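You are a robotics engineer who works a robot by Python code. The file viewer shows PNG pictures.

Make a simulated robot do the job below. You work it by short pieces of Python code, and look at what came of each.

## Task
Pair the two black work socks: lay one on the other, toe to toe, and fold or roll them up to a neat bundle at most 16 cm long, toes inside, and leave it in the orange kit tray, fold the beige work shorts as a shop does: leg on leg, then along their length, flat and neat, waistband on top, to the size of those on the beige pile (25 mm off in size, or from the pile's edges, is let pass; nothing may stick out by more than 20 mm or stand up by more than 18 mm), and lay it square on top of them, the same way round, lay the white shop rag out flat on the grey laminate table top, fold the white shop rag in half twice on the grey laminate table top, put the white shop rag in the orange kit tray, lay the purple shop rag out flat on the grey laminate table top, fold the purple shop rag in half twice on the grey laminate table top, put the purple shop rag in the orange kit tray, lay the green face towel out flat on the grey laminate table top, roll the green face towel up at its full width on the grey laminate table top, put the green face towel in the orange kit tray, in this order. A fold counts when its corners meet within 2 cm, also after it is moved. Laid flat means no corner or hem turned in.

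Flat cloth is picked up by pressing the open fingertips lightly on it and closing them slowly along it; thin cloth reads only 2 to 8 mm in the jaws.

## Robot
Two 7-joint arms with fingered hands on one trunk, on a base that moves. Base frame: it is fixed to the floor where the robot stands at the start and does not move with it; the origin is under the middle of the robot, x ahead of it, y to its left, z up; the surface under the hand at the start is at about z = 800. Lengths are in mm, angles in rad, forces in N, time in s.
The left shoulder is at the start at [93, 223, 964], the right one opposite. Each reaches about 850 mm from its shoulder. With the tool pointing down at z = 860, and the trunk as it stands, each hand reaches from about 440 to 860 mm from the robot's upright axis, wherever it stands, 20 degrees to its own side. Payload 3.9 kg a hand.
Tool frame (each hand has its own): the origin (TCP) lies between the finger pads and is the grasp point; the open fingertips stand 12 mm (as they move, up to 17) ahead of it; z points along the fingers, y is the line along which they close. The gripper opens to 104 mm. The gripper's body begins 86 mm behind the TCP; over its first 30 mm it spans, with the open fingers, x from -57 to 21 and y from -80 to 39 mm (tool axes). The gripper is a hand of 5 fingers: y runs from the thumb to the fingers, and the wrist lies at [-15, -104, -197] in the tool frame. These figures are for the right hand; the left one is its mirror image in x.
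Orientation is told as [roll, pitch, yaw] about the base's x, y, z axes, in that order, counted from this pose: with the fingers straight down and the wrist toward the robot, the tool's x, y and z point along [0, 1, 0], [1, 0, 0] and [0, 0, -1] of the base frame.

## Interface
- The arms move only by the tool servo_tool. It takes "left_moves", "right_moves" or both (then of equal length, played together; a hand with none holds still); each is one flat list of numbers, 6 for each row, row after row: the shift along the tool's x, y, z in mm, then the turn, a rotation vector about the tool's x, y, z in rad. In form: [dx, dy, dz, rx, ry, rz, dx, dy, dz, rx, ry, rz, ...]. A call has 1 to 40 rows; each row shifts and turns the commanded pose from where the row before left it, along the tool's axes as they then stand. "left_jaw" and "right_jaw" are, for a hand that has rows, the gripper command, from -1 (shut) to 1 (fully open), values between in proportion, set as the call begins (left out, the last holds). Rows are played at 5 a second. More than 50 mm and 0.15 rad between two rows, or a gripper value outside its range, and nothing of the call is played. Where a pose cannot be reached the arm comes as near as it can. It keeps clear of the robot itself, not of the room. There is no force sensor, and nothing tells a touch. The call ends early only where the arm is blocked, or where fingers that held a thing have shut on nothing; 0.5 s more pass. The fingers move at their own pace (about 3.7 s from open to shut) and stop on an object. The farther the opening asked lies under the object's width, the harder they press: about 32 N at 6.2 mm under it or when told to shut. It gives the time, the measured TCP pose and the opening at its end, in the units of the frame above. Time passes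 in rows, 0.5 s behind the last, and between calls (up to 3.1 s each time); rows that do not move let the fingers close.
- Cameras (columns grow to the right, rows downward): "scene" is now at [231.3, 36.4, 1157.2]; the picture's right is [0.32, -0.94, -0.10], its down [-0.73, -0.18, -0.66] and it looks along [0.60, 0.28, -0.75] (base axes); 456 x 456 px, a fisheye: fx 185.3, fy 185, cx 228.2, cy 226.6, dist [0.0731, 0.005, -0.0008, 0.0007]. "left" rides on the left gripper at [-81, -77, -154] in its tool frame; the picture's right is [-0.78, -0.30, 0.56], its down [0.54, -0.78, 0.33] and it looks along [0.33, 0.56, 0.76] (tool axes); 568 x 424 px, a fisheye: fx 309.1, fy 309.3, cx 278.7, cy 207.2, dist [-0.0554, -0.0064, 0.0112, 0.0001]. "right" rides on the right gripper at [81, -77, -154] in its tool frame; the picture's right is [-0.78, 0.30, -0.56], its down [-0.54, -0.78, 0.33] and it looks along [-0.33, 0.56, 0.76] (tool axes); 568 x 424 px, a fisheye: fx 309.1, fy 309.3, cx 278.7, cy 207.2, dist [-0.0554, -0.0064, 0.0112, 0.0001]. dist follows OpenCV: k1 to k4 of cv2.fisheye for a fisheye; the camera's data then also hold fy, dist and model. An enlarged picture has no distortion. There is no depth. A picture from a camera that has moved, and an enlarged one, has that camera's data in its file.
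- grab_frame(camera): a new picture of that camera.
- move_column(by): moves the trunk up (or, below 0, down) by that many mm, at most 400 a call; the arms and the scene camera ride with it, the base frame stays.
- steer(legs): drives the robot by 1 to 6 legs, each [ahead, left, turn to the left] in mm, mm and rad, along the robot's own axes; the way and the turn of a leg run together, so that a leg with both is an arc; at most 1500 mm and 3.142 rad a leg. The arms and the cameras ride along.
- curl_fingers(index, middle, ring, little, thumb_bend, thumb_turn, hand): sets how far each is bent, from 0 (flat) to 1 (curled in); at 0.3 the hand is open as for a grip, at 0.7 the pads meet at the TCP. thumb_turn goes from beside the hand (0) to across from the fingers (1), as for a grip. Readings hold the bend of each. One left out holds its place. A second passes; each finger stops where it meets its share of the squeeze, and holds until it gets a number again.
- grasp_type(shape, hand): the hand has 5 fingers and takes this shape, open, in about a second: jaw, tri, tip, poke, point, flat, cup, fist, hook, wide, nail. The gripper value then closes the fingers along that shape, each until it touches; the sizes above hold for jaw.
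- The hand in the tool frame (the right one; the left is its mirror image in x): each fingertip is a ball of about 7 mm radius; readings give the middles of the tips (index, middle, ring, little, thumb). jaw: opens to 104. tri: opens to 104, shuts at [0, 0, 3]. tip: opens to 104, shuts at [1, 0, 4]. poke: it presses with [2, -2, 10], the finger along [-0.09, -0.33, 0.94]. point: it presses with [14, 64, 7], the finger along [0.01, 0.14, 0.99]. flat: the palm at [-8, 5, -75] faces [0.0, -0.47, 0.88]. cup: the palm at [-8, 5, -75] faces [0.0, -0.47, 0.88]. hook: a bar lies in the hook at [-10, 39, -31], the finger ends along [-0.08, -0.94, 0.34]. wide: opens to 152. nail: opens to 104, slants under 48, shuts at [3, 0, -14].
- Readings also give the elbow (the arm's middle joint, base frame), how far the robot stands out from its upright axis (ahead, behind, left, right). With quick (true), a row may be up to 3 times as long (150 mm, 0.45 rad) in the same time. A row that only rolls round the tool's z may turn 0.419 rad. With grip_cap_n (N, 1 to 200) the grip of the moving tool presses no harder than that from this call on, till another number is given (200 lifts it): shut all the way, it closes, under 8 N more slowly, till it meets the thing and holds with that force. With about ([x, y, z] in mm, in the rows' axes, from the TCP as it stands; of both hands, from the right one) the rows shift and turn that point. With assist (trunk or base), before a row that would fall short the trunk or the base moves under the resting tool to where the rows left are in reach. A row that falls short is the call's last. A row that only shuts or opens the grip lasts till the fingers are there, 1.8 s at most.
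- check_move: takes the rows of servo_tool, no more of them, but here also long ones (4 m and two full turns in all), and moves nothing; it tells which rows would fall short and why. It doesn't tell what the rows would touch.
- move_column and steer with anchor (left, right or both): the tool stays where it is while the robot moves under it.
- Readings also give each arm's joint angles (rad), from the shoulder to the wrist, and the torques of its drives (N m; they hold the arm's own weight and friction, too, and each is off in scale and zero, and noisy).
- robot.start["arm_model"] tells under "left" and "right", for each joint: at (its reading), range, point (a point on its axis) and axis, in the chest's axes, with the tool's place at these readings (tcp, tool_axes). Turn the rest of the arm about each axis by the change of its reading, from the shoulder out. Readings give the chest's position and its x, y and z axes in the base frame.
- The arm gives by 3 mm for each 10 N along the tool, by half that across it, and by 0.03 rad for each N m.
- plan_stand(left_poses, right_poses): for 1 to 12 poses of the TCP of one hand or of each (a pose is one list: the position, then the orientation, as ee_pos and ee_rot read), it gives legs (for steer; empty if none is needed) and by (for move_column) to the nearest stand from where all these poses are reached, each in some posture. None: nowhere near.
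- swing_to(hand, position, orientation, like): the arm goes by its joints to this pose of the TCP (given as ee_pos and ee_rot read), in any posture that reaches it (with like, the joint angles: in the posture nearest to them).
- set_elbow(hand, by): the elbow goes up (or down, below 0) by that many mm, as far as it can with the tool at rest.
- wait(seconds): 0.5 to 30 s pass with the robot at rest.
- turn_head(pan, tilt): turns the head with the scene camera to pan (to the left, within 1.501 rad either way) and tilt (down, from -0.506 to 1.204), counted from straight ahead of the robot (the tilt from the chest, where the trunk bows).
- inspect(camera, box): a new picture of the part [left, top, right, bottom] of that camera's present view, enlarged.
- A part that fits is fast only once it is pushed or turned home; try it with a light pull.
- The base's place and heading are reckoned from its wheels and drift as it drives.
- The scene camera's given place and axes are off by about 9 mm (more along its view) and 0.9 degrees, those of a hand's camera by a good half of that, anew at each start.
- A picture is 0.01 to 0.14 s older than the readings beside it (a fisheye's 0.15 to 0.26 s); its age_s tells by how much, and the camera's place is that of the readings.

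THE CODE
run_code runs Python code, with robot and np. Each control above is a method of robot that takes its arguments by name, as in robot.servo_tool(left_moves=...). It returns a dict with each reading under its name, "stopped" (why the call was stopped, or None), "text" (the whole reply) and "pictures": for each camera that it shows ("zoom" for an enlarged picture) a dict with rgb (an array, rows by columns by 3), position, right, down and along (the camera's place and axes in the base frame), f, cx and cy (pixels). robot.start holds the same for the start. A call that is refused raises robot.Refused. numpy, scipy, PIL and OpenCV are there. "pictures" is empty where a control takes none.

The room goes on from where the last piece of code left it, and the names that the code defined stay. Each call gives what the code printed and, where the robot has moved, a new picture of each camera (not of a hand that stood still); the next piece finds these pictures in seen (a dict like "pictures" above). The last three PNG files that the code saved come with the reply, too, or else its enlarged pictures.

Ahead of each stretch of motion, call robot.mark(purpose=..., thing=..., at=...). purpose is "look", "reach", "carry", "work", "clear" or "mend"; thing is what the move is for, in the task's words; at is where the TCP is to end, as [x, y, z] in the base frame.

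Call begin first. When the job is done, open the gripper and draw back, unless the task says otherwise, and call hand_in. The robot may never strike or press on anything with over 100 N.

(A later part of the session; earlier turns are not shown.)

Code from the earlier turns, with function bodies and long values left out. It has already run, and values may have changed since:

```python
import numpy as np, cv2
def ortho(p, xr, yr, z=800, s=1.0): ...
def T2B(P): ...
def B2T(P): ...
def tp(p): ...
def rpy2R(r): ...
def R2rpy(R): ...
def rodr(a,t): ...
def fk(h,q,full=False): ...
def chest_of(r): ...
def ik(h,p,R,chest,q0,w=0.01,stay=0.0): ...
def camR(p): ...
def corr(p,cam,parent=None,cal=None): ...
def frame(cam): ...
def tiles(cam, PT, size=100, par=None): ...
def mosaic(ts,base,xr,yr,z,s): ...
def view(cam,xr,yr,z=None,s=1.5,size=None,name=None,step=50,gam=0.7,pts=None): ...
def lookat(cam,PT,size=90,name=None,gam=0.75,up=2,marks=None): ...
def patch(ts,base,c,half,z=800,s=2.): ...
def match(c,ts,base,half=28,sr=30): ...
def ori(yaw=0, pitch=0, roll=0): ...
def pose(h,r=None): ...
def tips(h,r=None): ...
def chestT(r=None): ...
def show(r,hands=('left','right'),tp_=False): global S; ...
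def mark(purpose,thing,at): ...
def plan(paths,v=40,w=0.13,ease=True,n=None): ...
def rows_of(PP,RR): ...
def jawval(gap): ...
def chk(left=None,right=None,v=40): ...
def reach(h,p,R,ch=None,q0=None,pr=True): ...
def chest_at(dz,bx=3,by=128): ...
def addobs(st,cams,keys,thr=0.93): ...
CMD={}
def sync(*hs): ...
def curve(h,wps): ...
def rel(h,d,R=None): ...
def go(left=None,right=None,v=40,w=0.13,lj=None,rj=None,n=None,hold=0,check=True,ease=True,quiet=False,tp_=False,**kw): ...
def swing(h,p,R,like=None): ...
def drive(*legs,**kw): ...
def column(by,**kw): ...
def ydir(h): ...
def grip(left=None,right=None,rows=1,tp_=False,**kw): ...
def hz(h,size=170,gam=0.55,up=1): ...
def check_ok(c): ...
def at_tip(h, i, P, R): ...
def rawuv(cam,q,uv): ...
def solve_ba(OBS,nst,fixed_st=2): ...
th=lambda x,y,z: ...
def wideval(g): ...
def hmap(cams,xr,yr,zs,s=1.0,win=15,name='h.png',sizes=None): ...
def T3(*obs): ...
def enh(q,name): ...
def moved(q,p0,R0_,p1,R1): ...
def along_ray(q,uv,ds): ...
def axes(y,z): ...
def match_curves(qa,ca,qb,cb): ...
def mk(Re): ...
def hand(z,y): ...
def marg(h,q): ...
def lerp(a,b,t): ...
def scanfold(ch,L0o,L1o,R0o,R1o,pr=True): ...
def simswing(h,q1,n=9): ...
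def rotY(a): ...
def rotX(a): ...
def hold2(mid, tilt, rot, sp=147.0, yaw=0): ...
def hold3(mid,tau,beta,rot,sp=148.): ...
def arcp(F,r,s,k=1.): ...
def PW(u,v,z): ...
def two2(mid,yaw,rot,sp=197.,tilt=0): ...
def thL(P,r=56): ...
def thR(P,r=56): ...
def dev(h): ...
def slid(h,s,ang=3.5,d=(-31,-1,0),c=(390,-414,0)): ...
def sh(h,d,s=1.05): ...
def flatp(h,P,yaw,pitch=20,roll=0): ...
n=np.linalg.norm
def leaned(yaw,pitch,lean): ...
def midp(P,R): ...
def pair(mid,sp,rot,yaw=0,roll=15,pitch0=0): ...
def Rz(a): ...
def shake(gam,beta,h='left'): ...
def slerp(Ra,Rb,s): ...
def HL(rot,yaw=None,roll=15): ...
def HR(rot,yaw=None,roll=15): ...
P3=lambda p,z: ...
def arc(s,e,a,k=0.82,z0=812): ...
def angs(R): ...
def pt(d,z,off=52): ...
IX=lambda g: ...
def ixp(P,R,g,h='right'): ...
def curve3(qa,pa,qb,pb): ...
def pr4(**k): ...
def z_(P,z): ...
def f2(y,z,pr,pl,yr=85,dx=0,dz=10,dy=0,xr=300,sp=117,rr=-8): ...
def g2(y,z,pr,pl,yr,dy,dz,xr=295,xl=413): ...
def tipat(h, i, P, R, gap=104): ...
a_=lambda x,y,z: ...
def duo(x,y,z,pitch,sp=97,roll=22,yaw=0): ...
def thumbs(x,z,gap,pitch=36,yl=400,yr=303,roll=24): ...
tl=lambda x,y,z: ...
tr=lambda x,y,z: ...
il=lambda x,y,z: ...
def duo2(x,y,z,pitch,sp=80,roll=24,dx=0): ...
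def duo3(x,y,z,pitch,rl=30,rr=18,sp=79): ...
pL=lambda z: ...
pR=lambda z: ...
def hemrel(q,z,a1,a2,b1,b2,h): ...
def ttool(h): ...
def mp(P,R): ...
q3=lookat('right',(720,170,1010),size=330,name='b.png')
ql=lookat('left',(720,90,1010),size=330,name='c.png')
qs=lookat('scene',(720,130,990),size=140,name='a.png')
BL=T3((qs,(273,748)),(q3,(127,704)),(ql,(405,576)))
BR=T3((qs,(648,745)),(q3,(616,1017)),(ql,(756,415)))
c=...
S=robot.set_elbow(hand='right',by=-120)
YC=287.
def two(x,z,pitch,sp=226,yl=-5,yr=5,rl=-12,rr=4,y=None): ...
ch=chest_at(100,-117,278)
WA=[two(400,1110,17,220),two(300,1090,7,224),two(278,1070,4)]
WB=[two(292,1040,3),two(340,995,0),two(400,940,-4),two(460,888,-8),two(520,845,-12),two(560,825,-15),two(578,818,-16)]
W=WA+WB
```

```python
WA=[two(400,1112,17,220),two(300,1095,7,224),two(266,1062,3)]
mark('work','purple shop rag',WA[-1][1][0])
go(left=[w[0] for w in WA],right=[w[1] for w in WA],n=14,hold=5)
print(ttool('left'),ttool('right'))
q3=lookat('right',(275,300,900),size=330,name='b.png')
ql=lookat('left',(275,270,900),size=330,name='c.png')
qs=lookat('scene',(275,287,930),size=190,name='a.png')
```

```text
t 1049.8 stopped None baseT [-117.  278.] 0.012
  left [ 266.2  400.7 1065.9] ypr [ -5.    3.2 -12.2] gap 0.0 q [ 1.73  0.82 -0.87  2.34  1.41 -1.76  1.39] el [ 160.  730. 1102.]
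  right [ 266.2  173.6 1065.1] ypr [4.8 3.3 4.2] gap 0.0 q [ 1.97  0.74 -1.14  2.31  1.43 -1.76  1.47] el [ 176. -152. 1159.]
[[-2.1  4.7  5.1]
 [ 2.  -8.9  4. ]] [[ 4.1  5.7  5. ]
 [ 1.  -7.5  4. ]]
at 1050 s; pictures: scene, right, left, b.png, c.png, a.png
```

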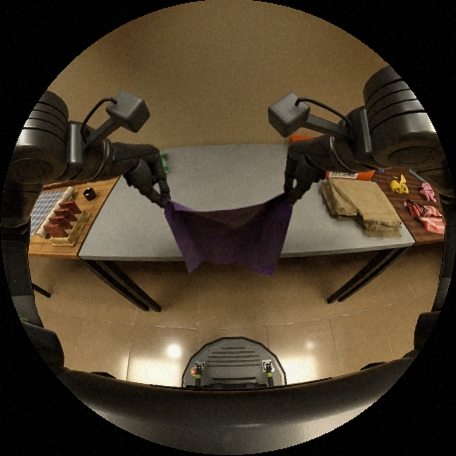

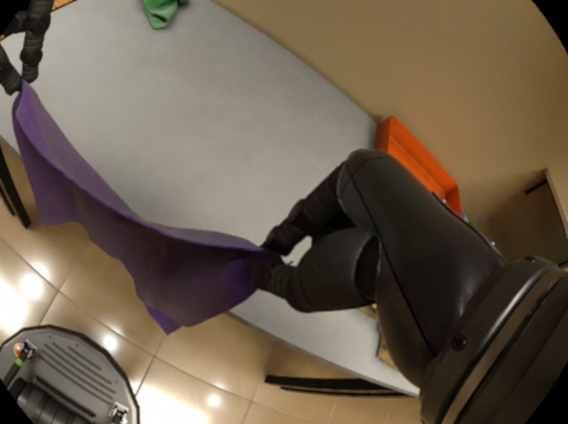

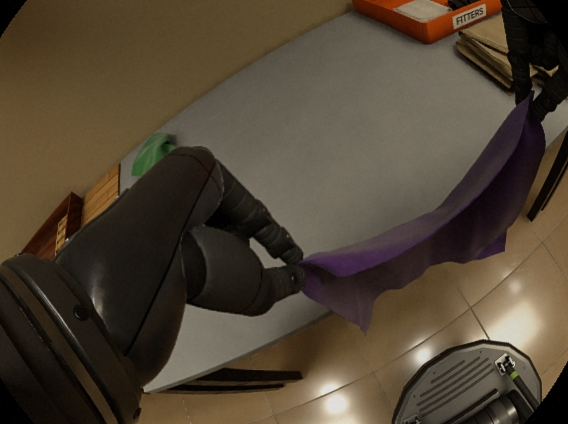

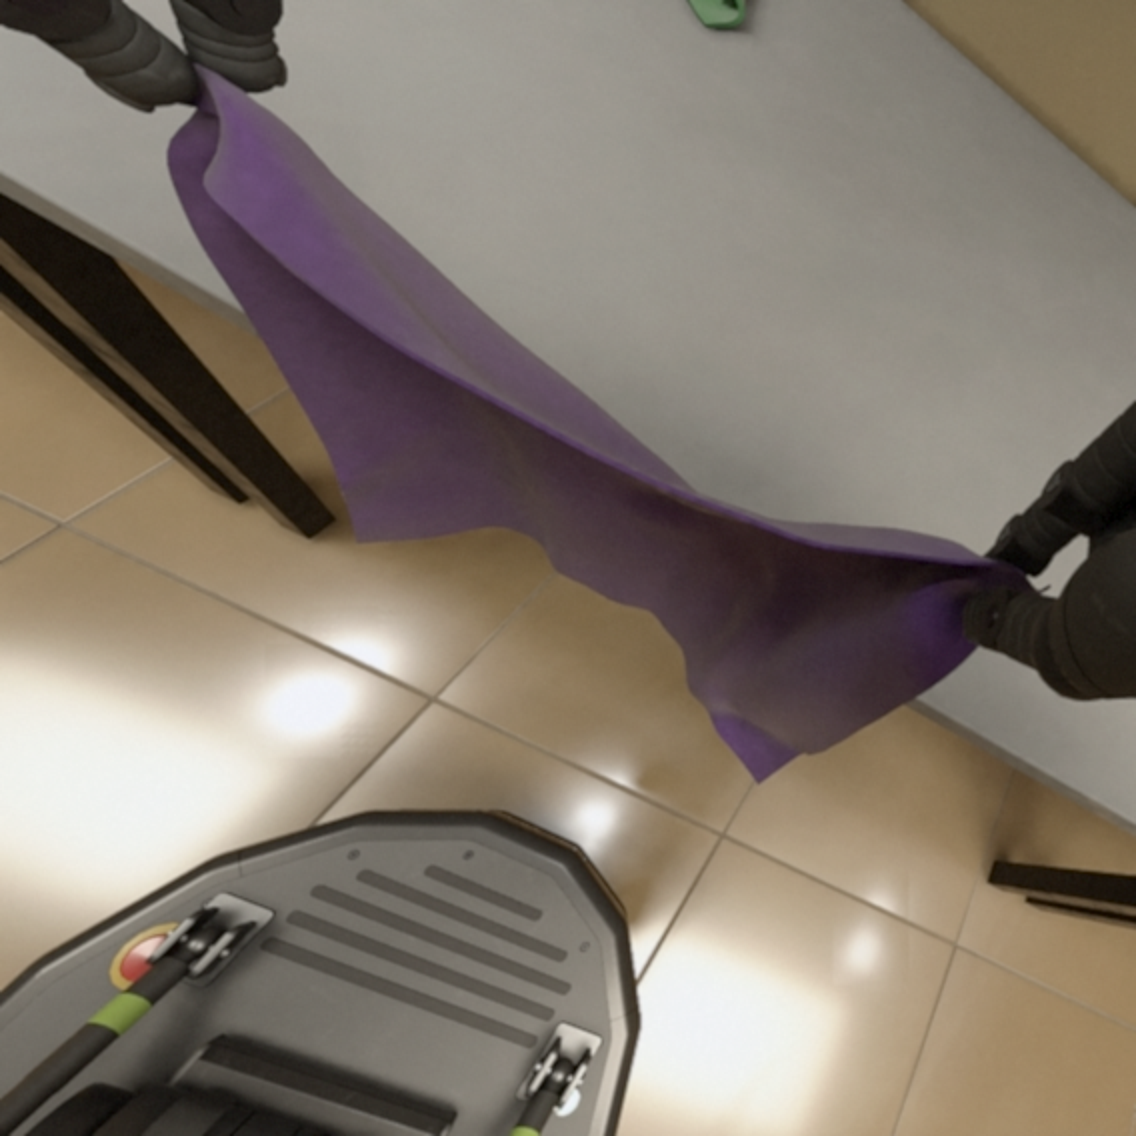

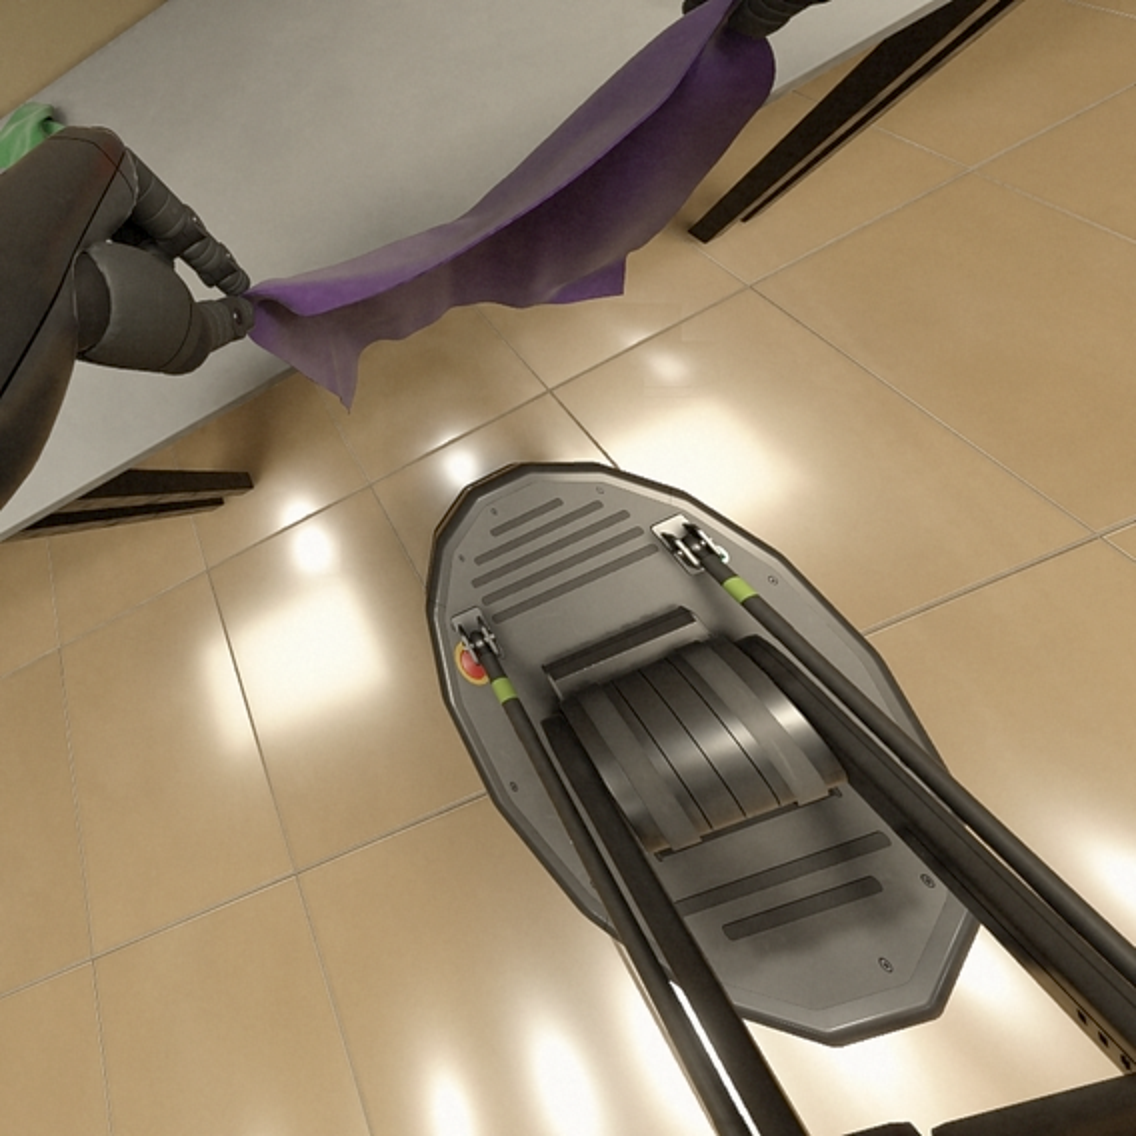

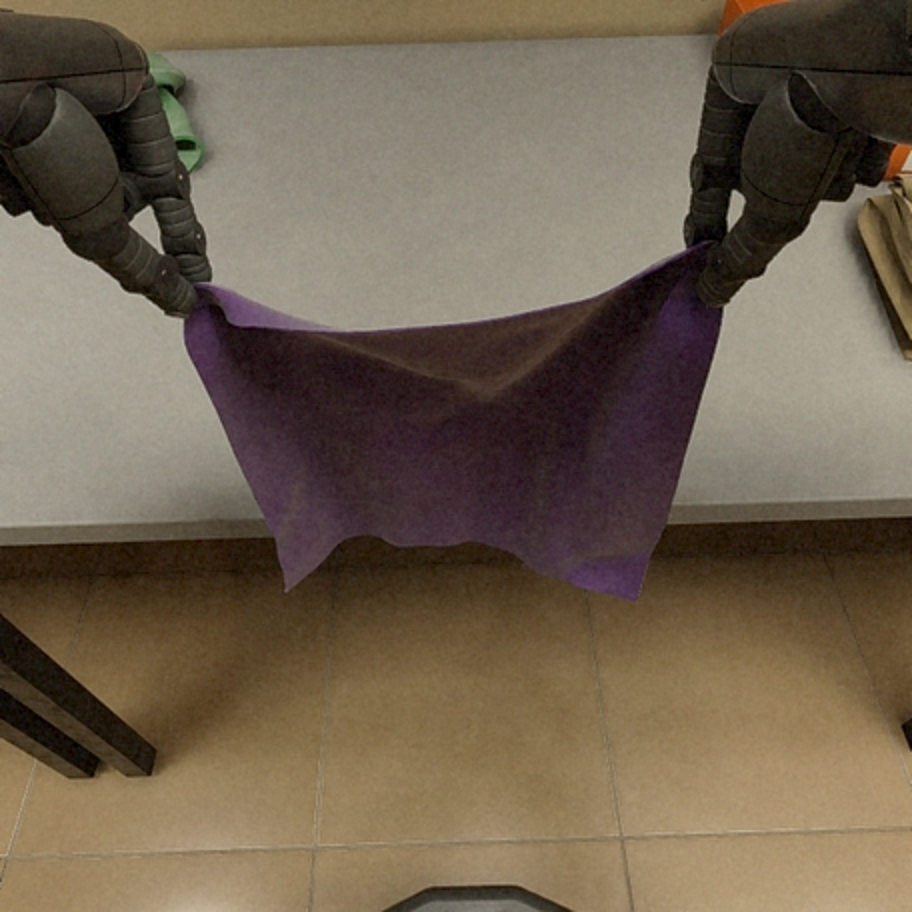

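```python
WB=[two(280,1022,2),two(345,992,0),two(415,955,-4),two(470,905,-9,227),two(512,858,-14,228),two(536,830,-18,229)]
mark('work','purple shop rag',two(556,818,-20)[1][0])
go(left=[w[0] for w in WB],right=[w[1] for w in WB],n=20,hold=3)
print(ttool('left'),ttool('right'))
view('scene',(260,620),(110,470),z=801,s=2.5,name='a.png',step=20)
q3=lookat('right',(500,340,810),size=330,name='b.png')
ql=lookat('left',(500,240,810),size=330,name='c.png')
```

```text
t 1055.2 stopped None baseT [-117.  278.] 0.012
  left [537.6 402.  833. ] ypr [ -4.8 -17.8 -11.9] gap 0.0 q [ 1.45  0.37 -1.14  1.    1.19 -1.33  0.56] el [ 232.  602. 1012.]
  right [537.3 172.8 832.9] ypr [  5.  -17.9   4.2] gap 0.0 q [ 1.57  0.32 -1.4   1.    1.26 -1.3   0.62] el [ 247.  -30. 1044.]
[[-1.2  3.9  3.8]
 [ 1.9 -9.9  3.2]] [[ 4.1  5.7  5. ]
 [-0.4 -7.6  3.9]]
at 1055 s; pictures: scene, right, left, a.png, b.png, c.png
```

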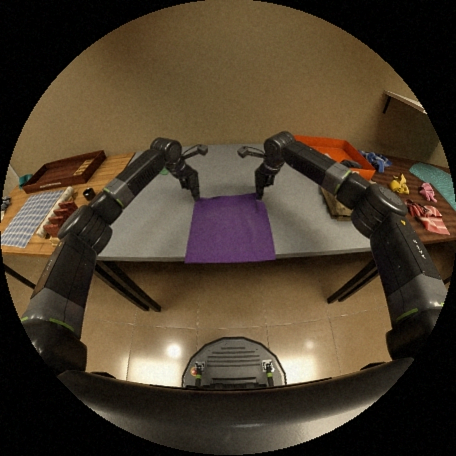

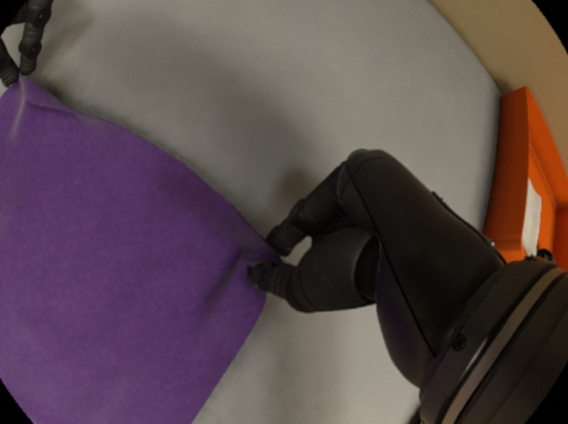

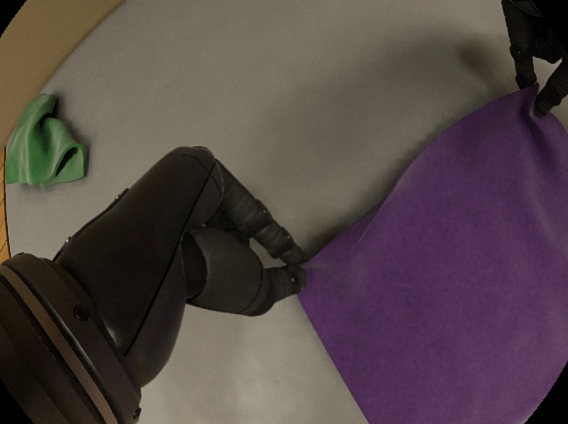

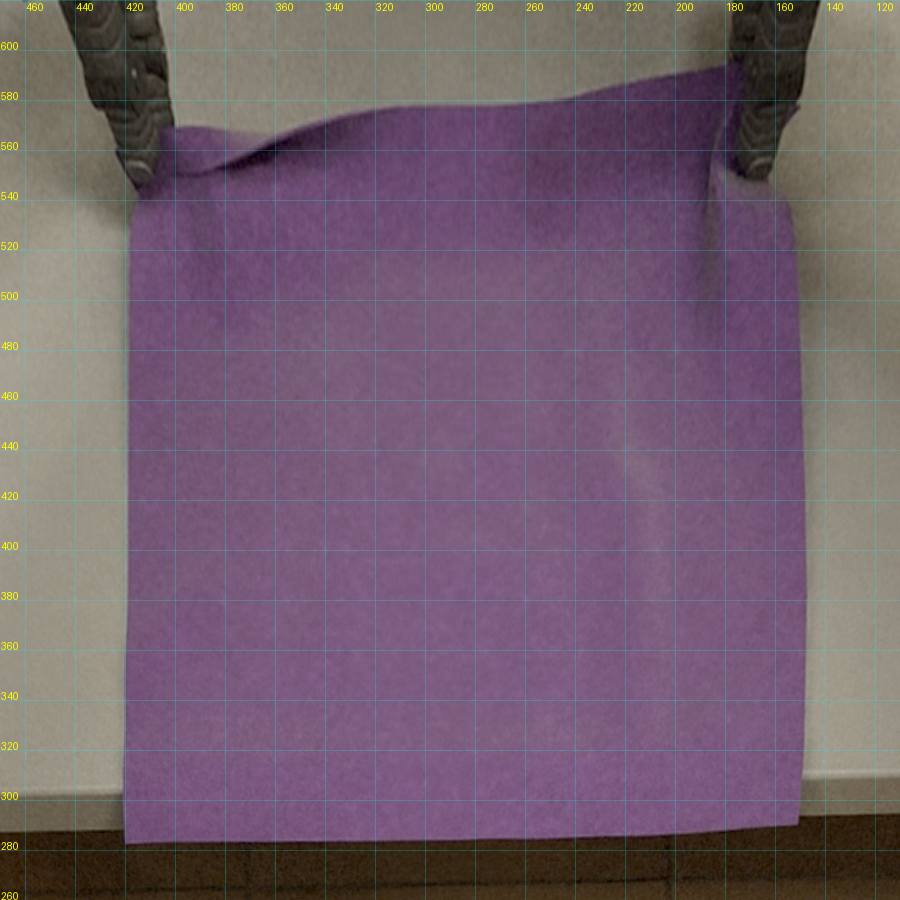

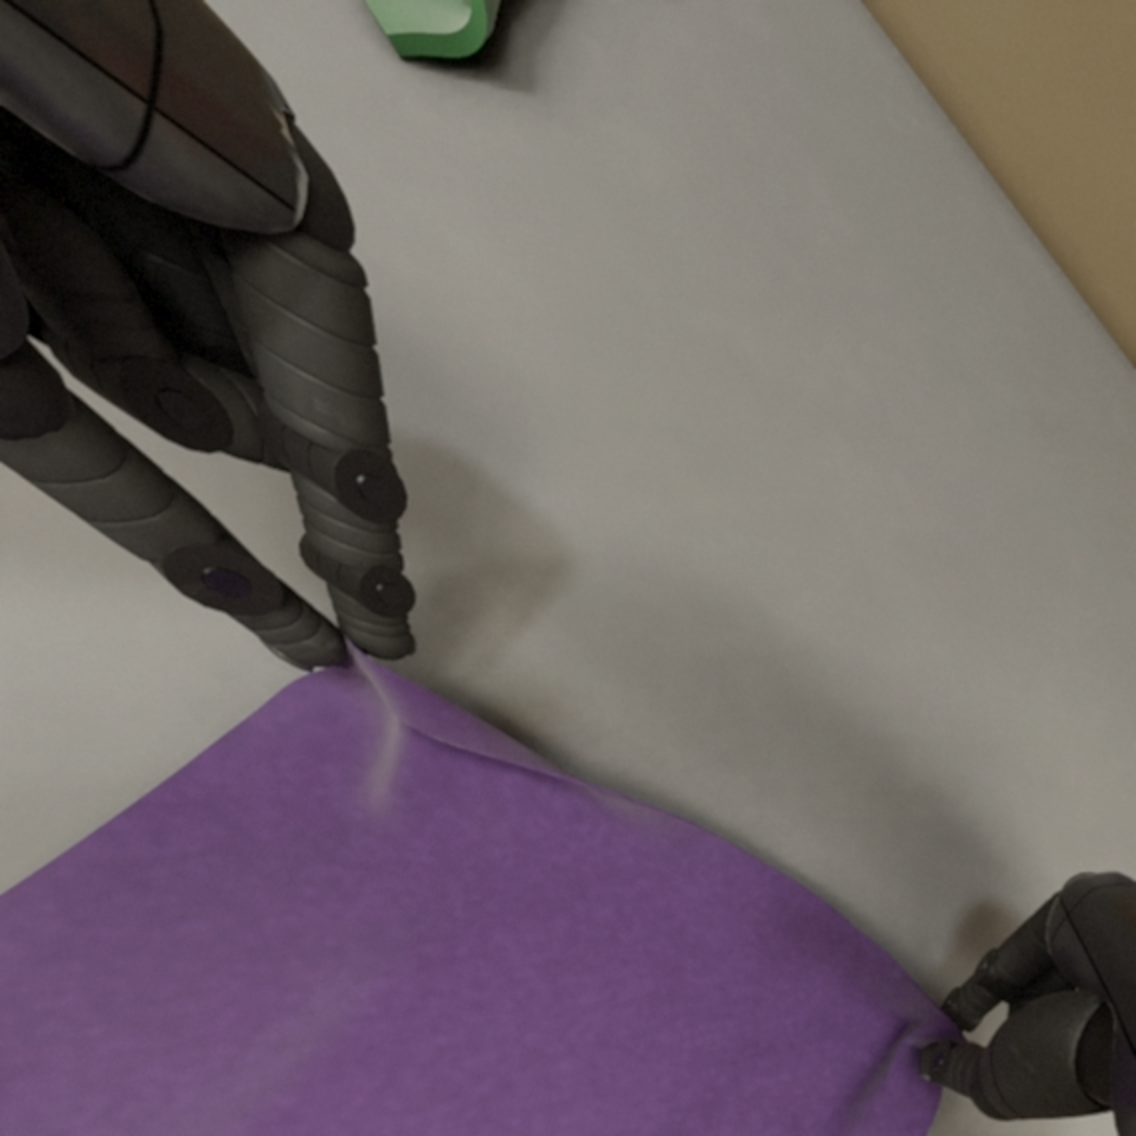

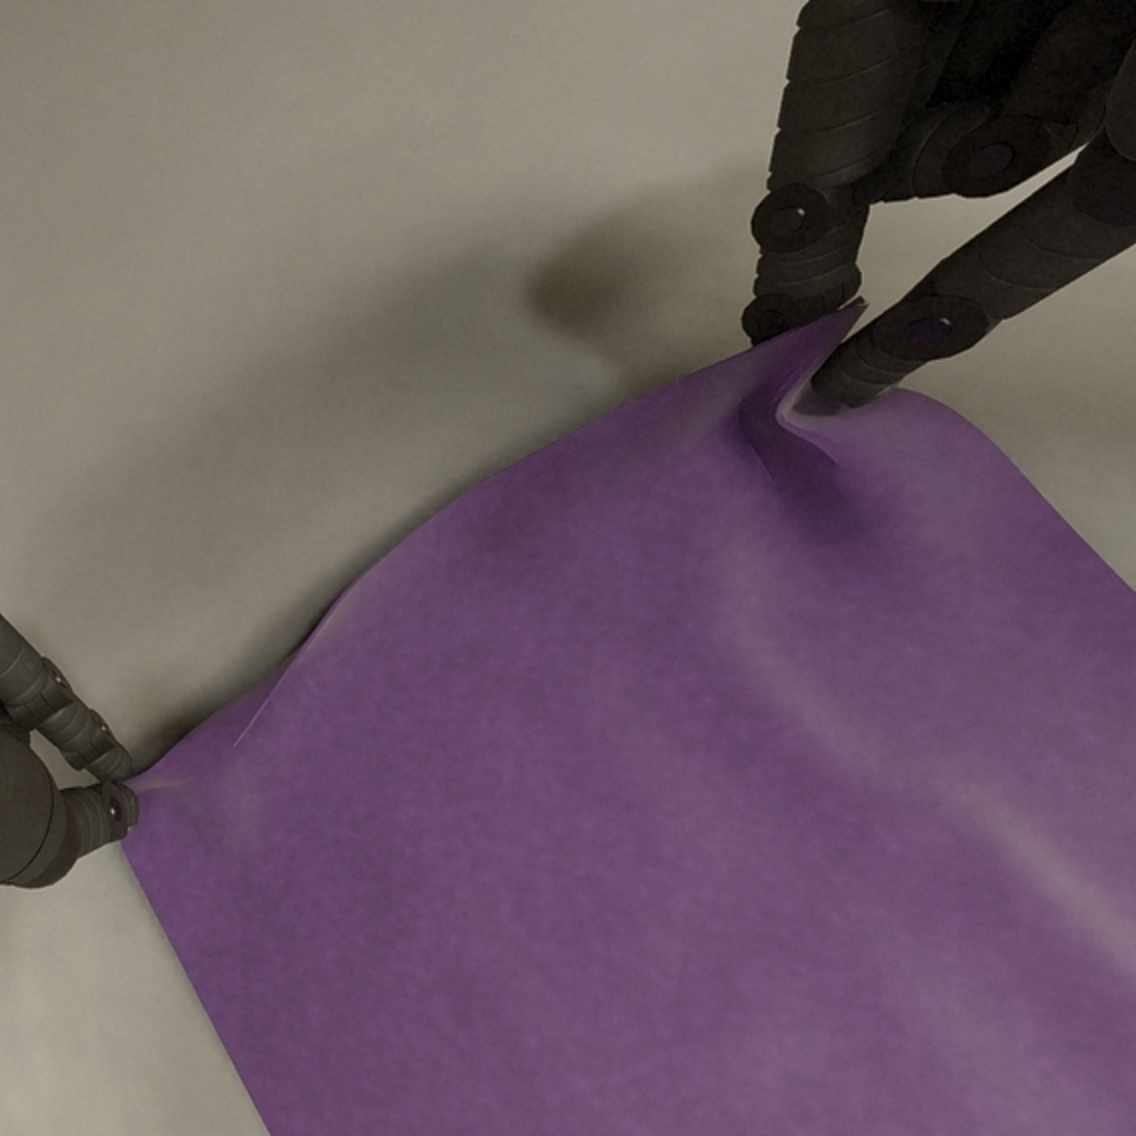

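```python
w=two(561,817,-22,230)
print(chk(left=[w[0]],right=[w[1]])['text'][:100])
go(left=[w[0]],right=[w[1]],n=4,hold=3)
print(tips('left')[[0,4]],tips('right')[[0,4]])
view('scene',(260,620),(110,470),z=801,s=2.5,name='a.png',step=20)
q3=lookat('right',(555,395,810),size=110,name='b.png')
ql=lookat('left',(555,390,810),size=140,name='c.png')
```

```text
every row is in reach
left fingertips at the last pose, as now bent (base frame): [[394.0, 569.0, 81
t 1057.3 stopped None baseT [-117.  278.] 0.012
  left [563.3 402.8 819.6] ypr [ -4.9 -21.9 -11.9] gap 0.0 q [ 1.5   0.2  -1.13  0.61  1.23 -1.33  0.36] el [ 248.  547. 1027.]
  right [563.7 172.1 820. ] ypr [  4.9 -22.    4. ] gap 0.0 q [ 1.58  0.14 -1.37  0.58  1.31 -1.3   0.39] el [ 258.   30. 1047.]
[[565.49 400.67 814.93]
 [552.99 404.91 820.02]] [[566.88 176.79 813.51]
 [555.28 171.21 819.21]]
at 1057 s; pictures: scene, right, left, a.png, b.png, c.png
```

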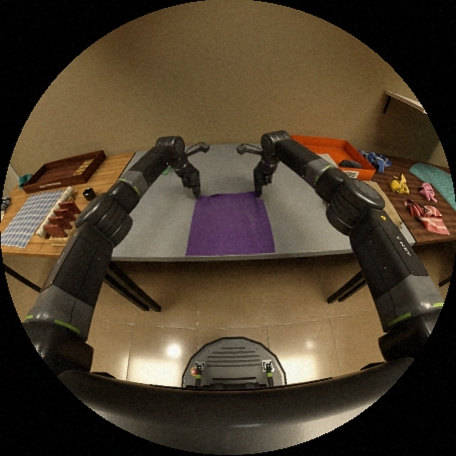

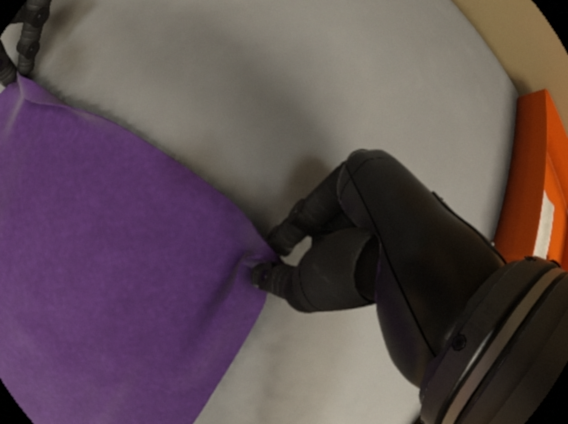

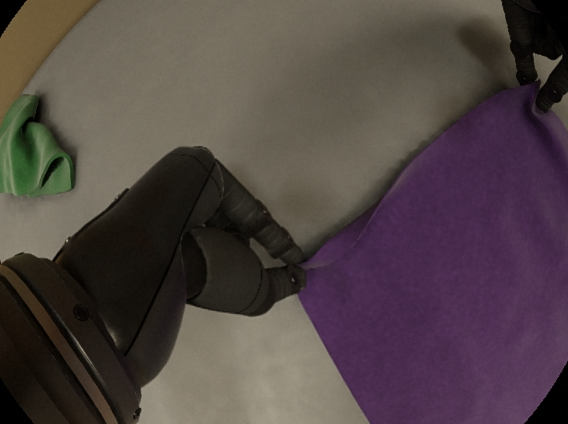

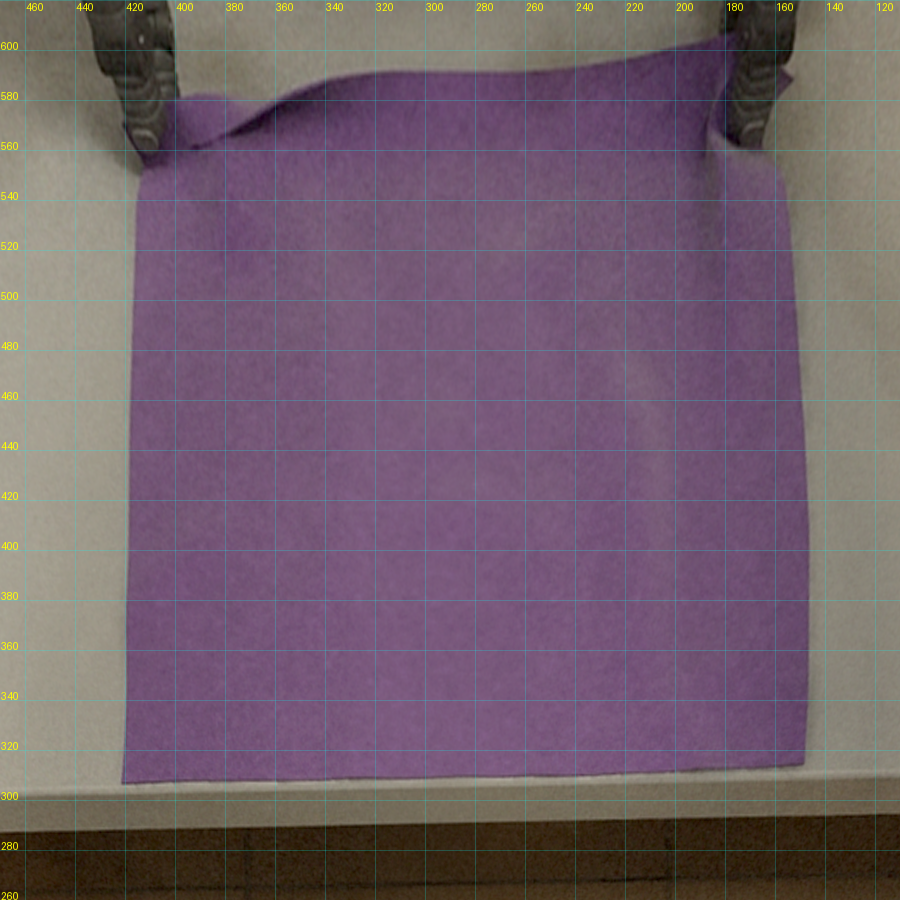

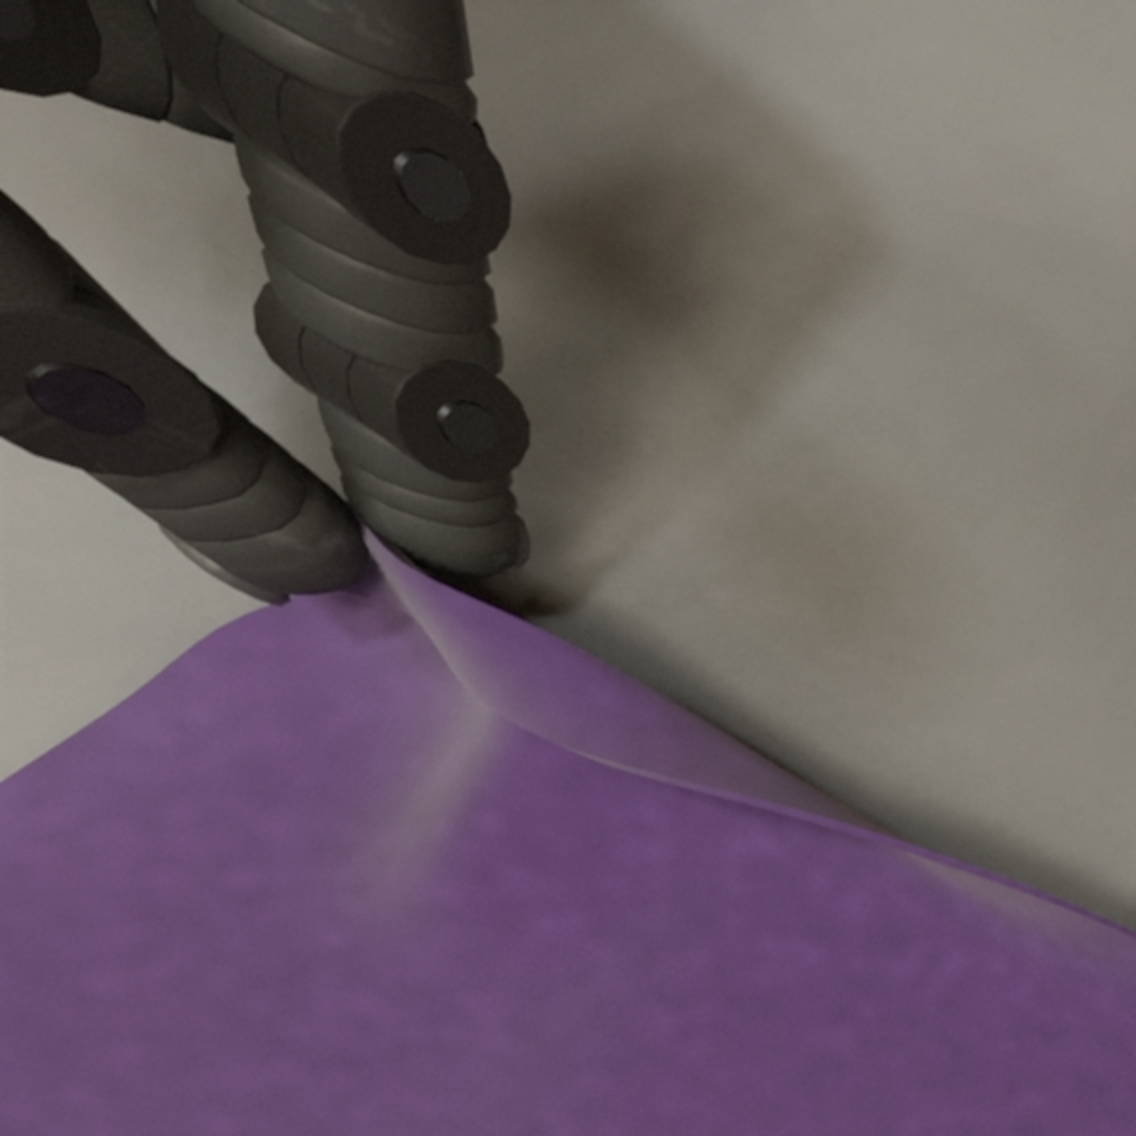

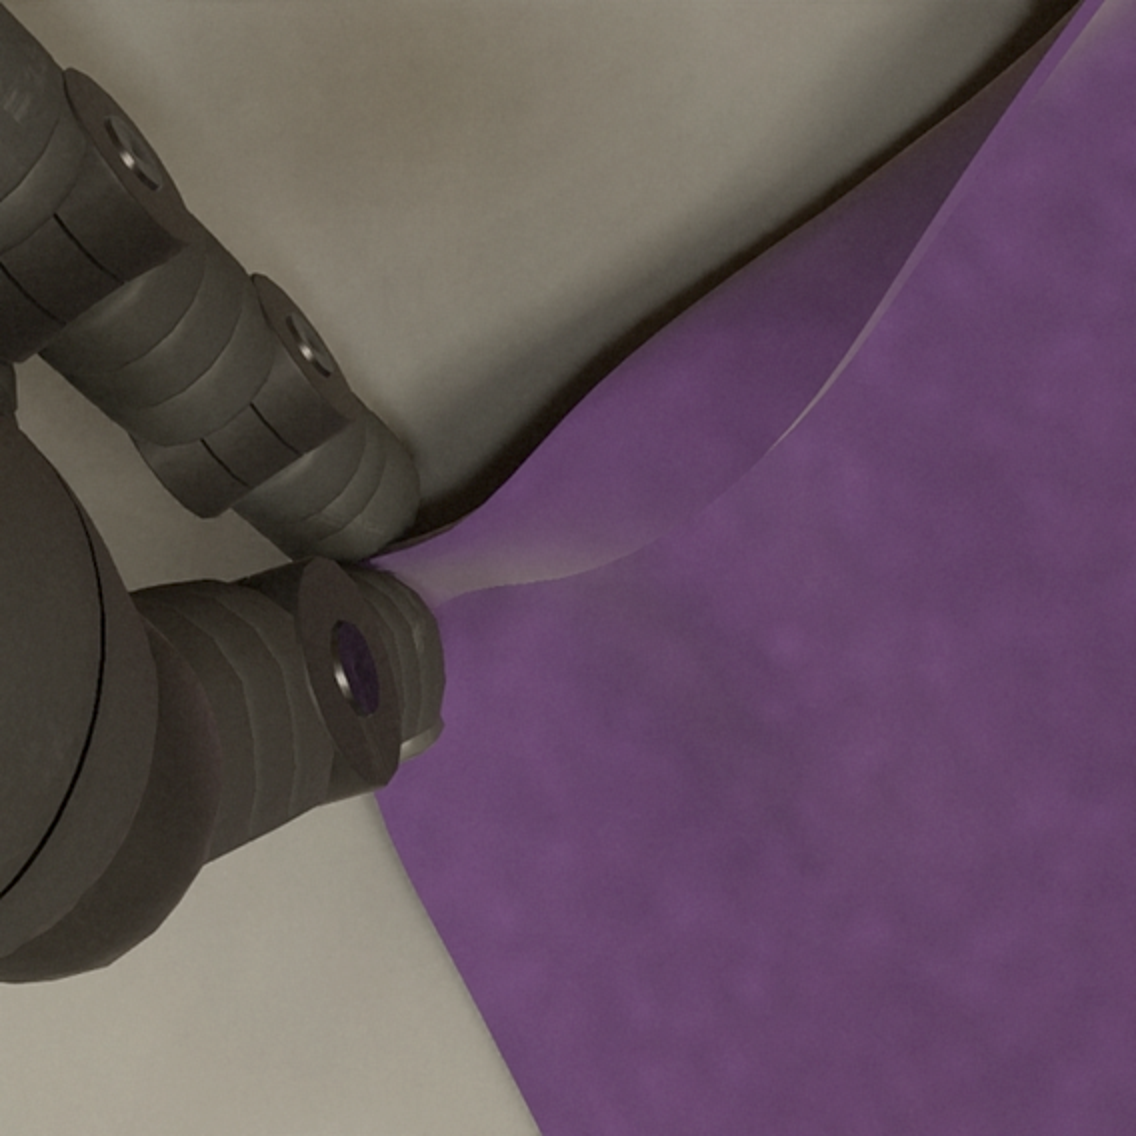

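```python
pl,Rl=CMD['left']; pr,Rr=CMD['right']
mark('clear','purple shop rag',pr+np.array([10,0,6]))
go(left=[(pl+np.array([2,0,4]),Rl)],right=[(pr+np.array([2,0,5]),Rr)],n=2,hold=6,lj=jawval(34),rj=jawval(34))
print(tips('left')[[0,4]],tips('right')[[0,4]])
view('scene',(260,620),(110,470),z=801,s=2.5,name='a.png',step=20)
q3=lookat('right',(560,380,810),size=130,name='b.png')
ql=lookat('left',(560,190,810),size=130,name='c.png')
```

```text
t 1059.0 stopped None baseT [-117.  278.] 0.012
  left [565.6 402.1 824.1] ypr [ -4.9 -21.9 -11.9] gap 31.4 q [ 1.52  0.18 -1.13  0.58  1.23 -1.33  0.35] el [ 250.  543. 1031.]
  right [565.5 172.1 825.1] ypr [  4.9 -22.    4. ] gap 35.8 q [ 1.59  0.13 -1.36  0.56  1.31 -1.31  0.38] el [ 258.   33. 1050.]
[[587.46 399.25 810.42]
 [541.13 403.3  830.41]] [[586.17 174.15 812.28]
 [540.   170.84 833.08]]
at 1059 s; pictures: scene, right, left, a.png, b.png, c.png
```

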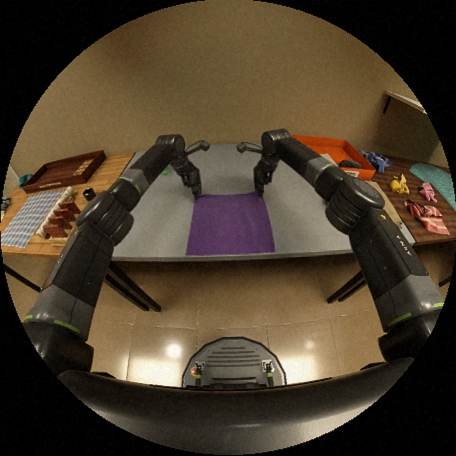

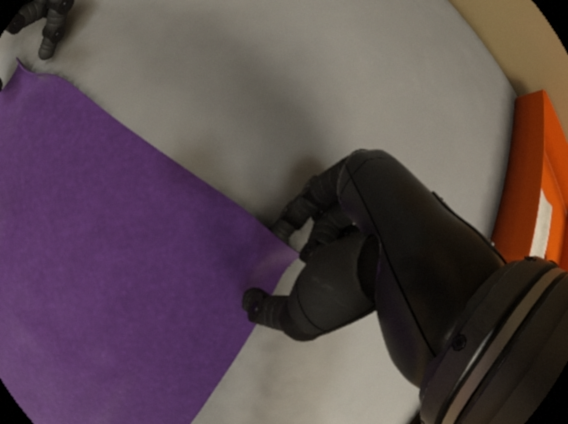

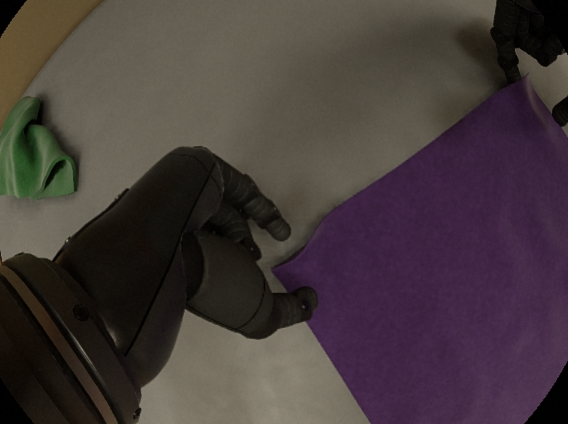

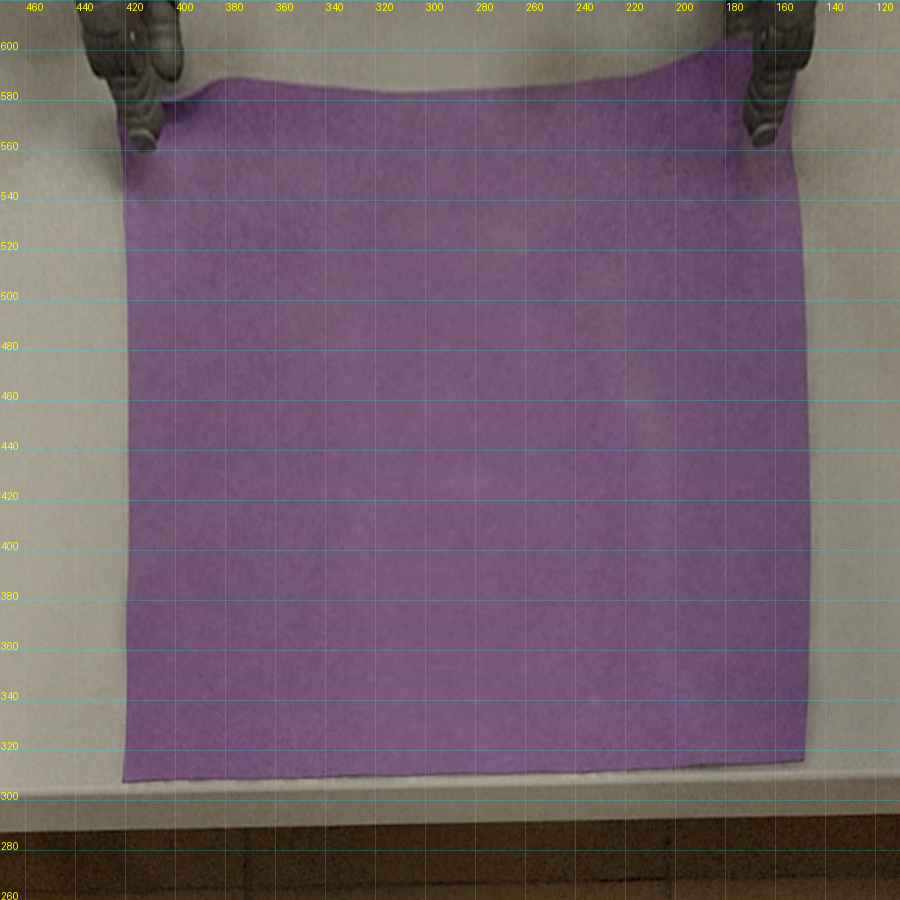

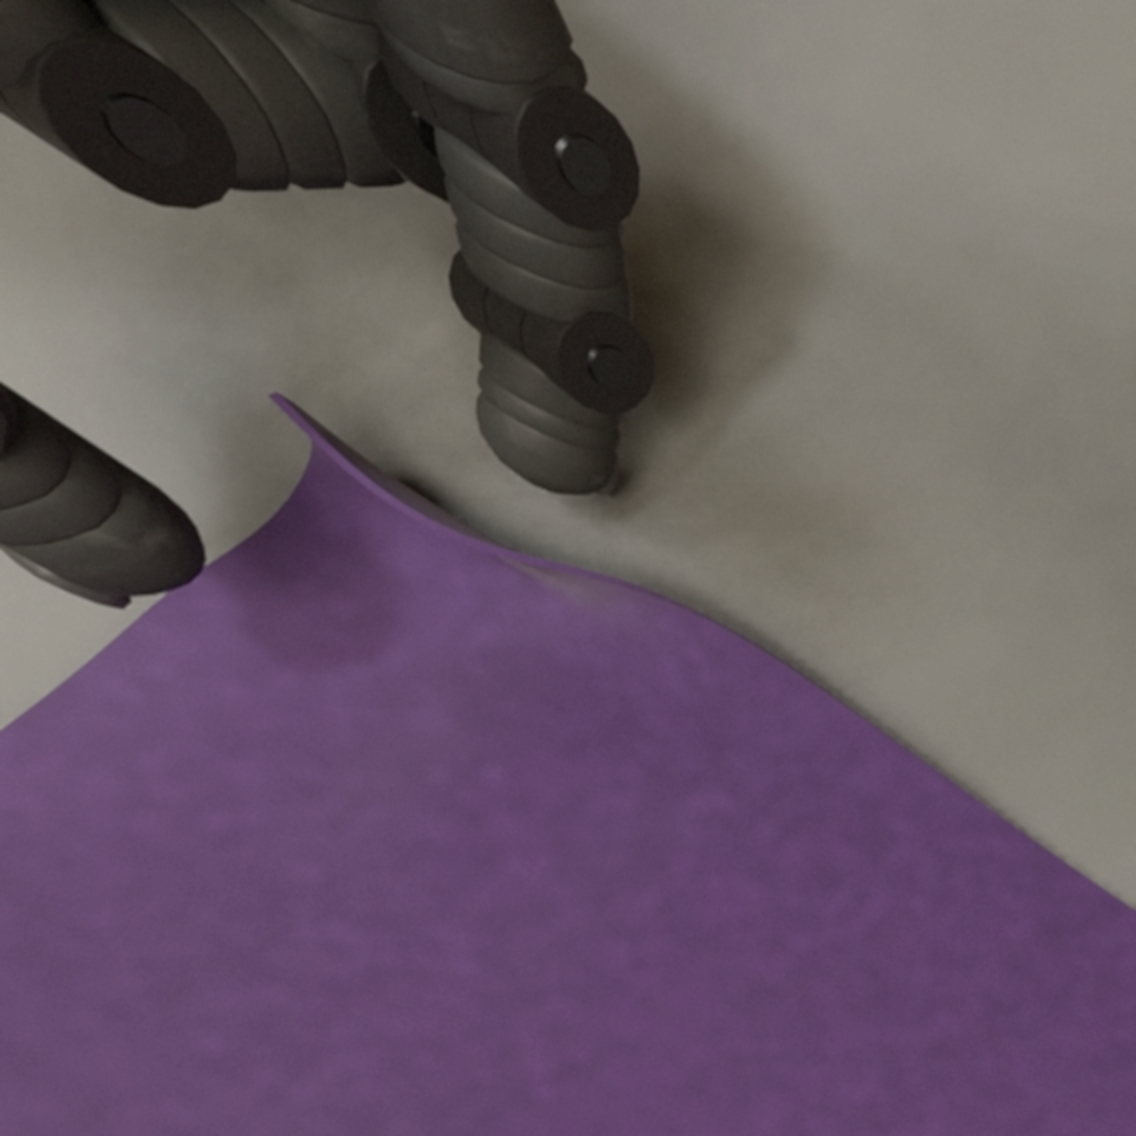

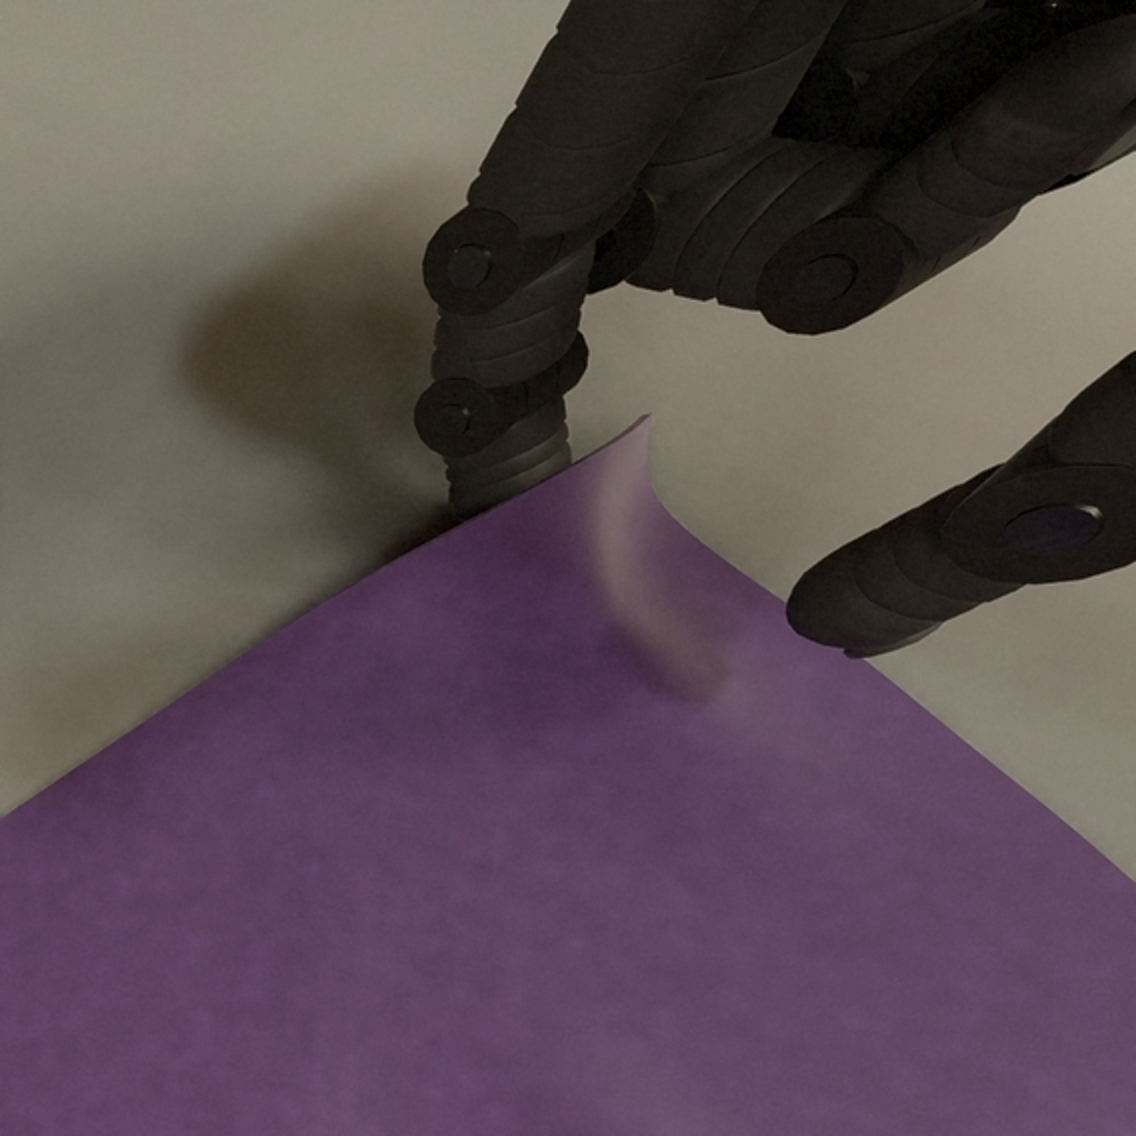

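```python
TL=lambda x,y,z,p: at_tip('left',4,np.array([x,y,z],float),ori(-5,p,-10))
TR=lambda x,y,z,p: at_tip('right',4,np.array([x,y,z],float),ori(5,p,6))
LW=[TL(550,405,817,-4),TL(563,407,811.5,5),TL(586,409,811.3,6),TL(590,409,835,6)]
RW=[TR(554,168,819,-4),TR(569,166,812.8,5),TR(592,165,812.5,6),TR(596,165,835,6)]
print(chk(left=LW,right=RW)['text'][:100])
mark('work','purple shop rag',RW[2][0])
go(left=LW,right=RW,n=12,hold=4)
view('scene',(260,620),(110,470),z=801,s=2.5,name='a.png',step=20)
q3=lookat('right',(570,390,805),size=110,name='b.png')
ql=lookat('left',(575,180,805),size=110,name='c.png')
```

```text
every row is in reach
left fingertips at the last pose, as now bent (base frame): [[463.0, 599.0, 83
t 1062.7 stopped None baseT [-117.  278.] 0.012
  left [615.3 407.2 841. ] ypr [ -5.   6. -10.] gap 31.4 q [ 1.41  0.39 -1.18  1.03  0.96 -0.93  0.59] el [ 226.  610. 1002.]
  right [622.7 166.2 839.7] ypr [5.1 6.  6. ] gap 35.8 q [ 1.54  0.36 -1.44  0.99  1.03 -0.87  0.71] el [ 242.  -41. 1035.]
at 1063 s; pictures: scene, right, left, a.png, b.png, c.png
```

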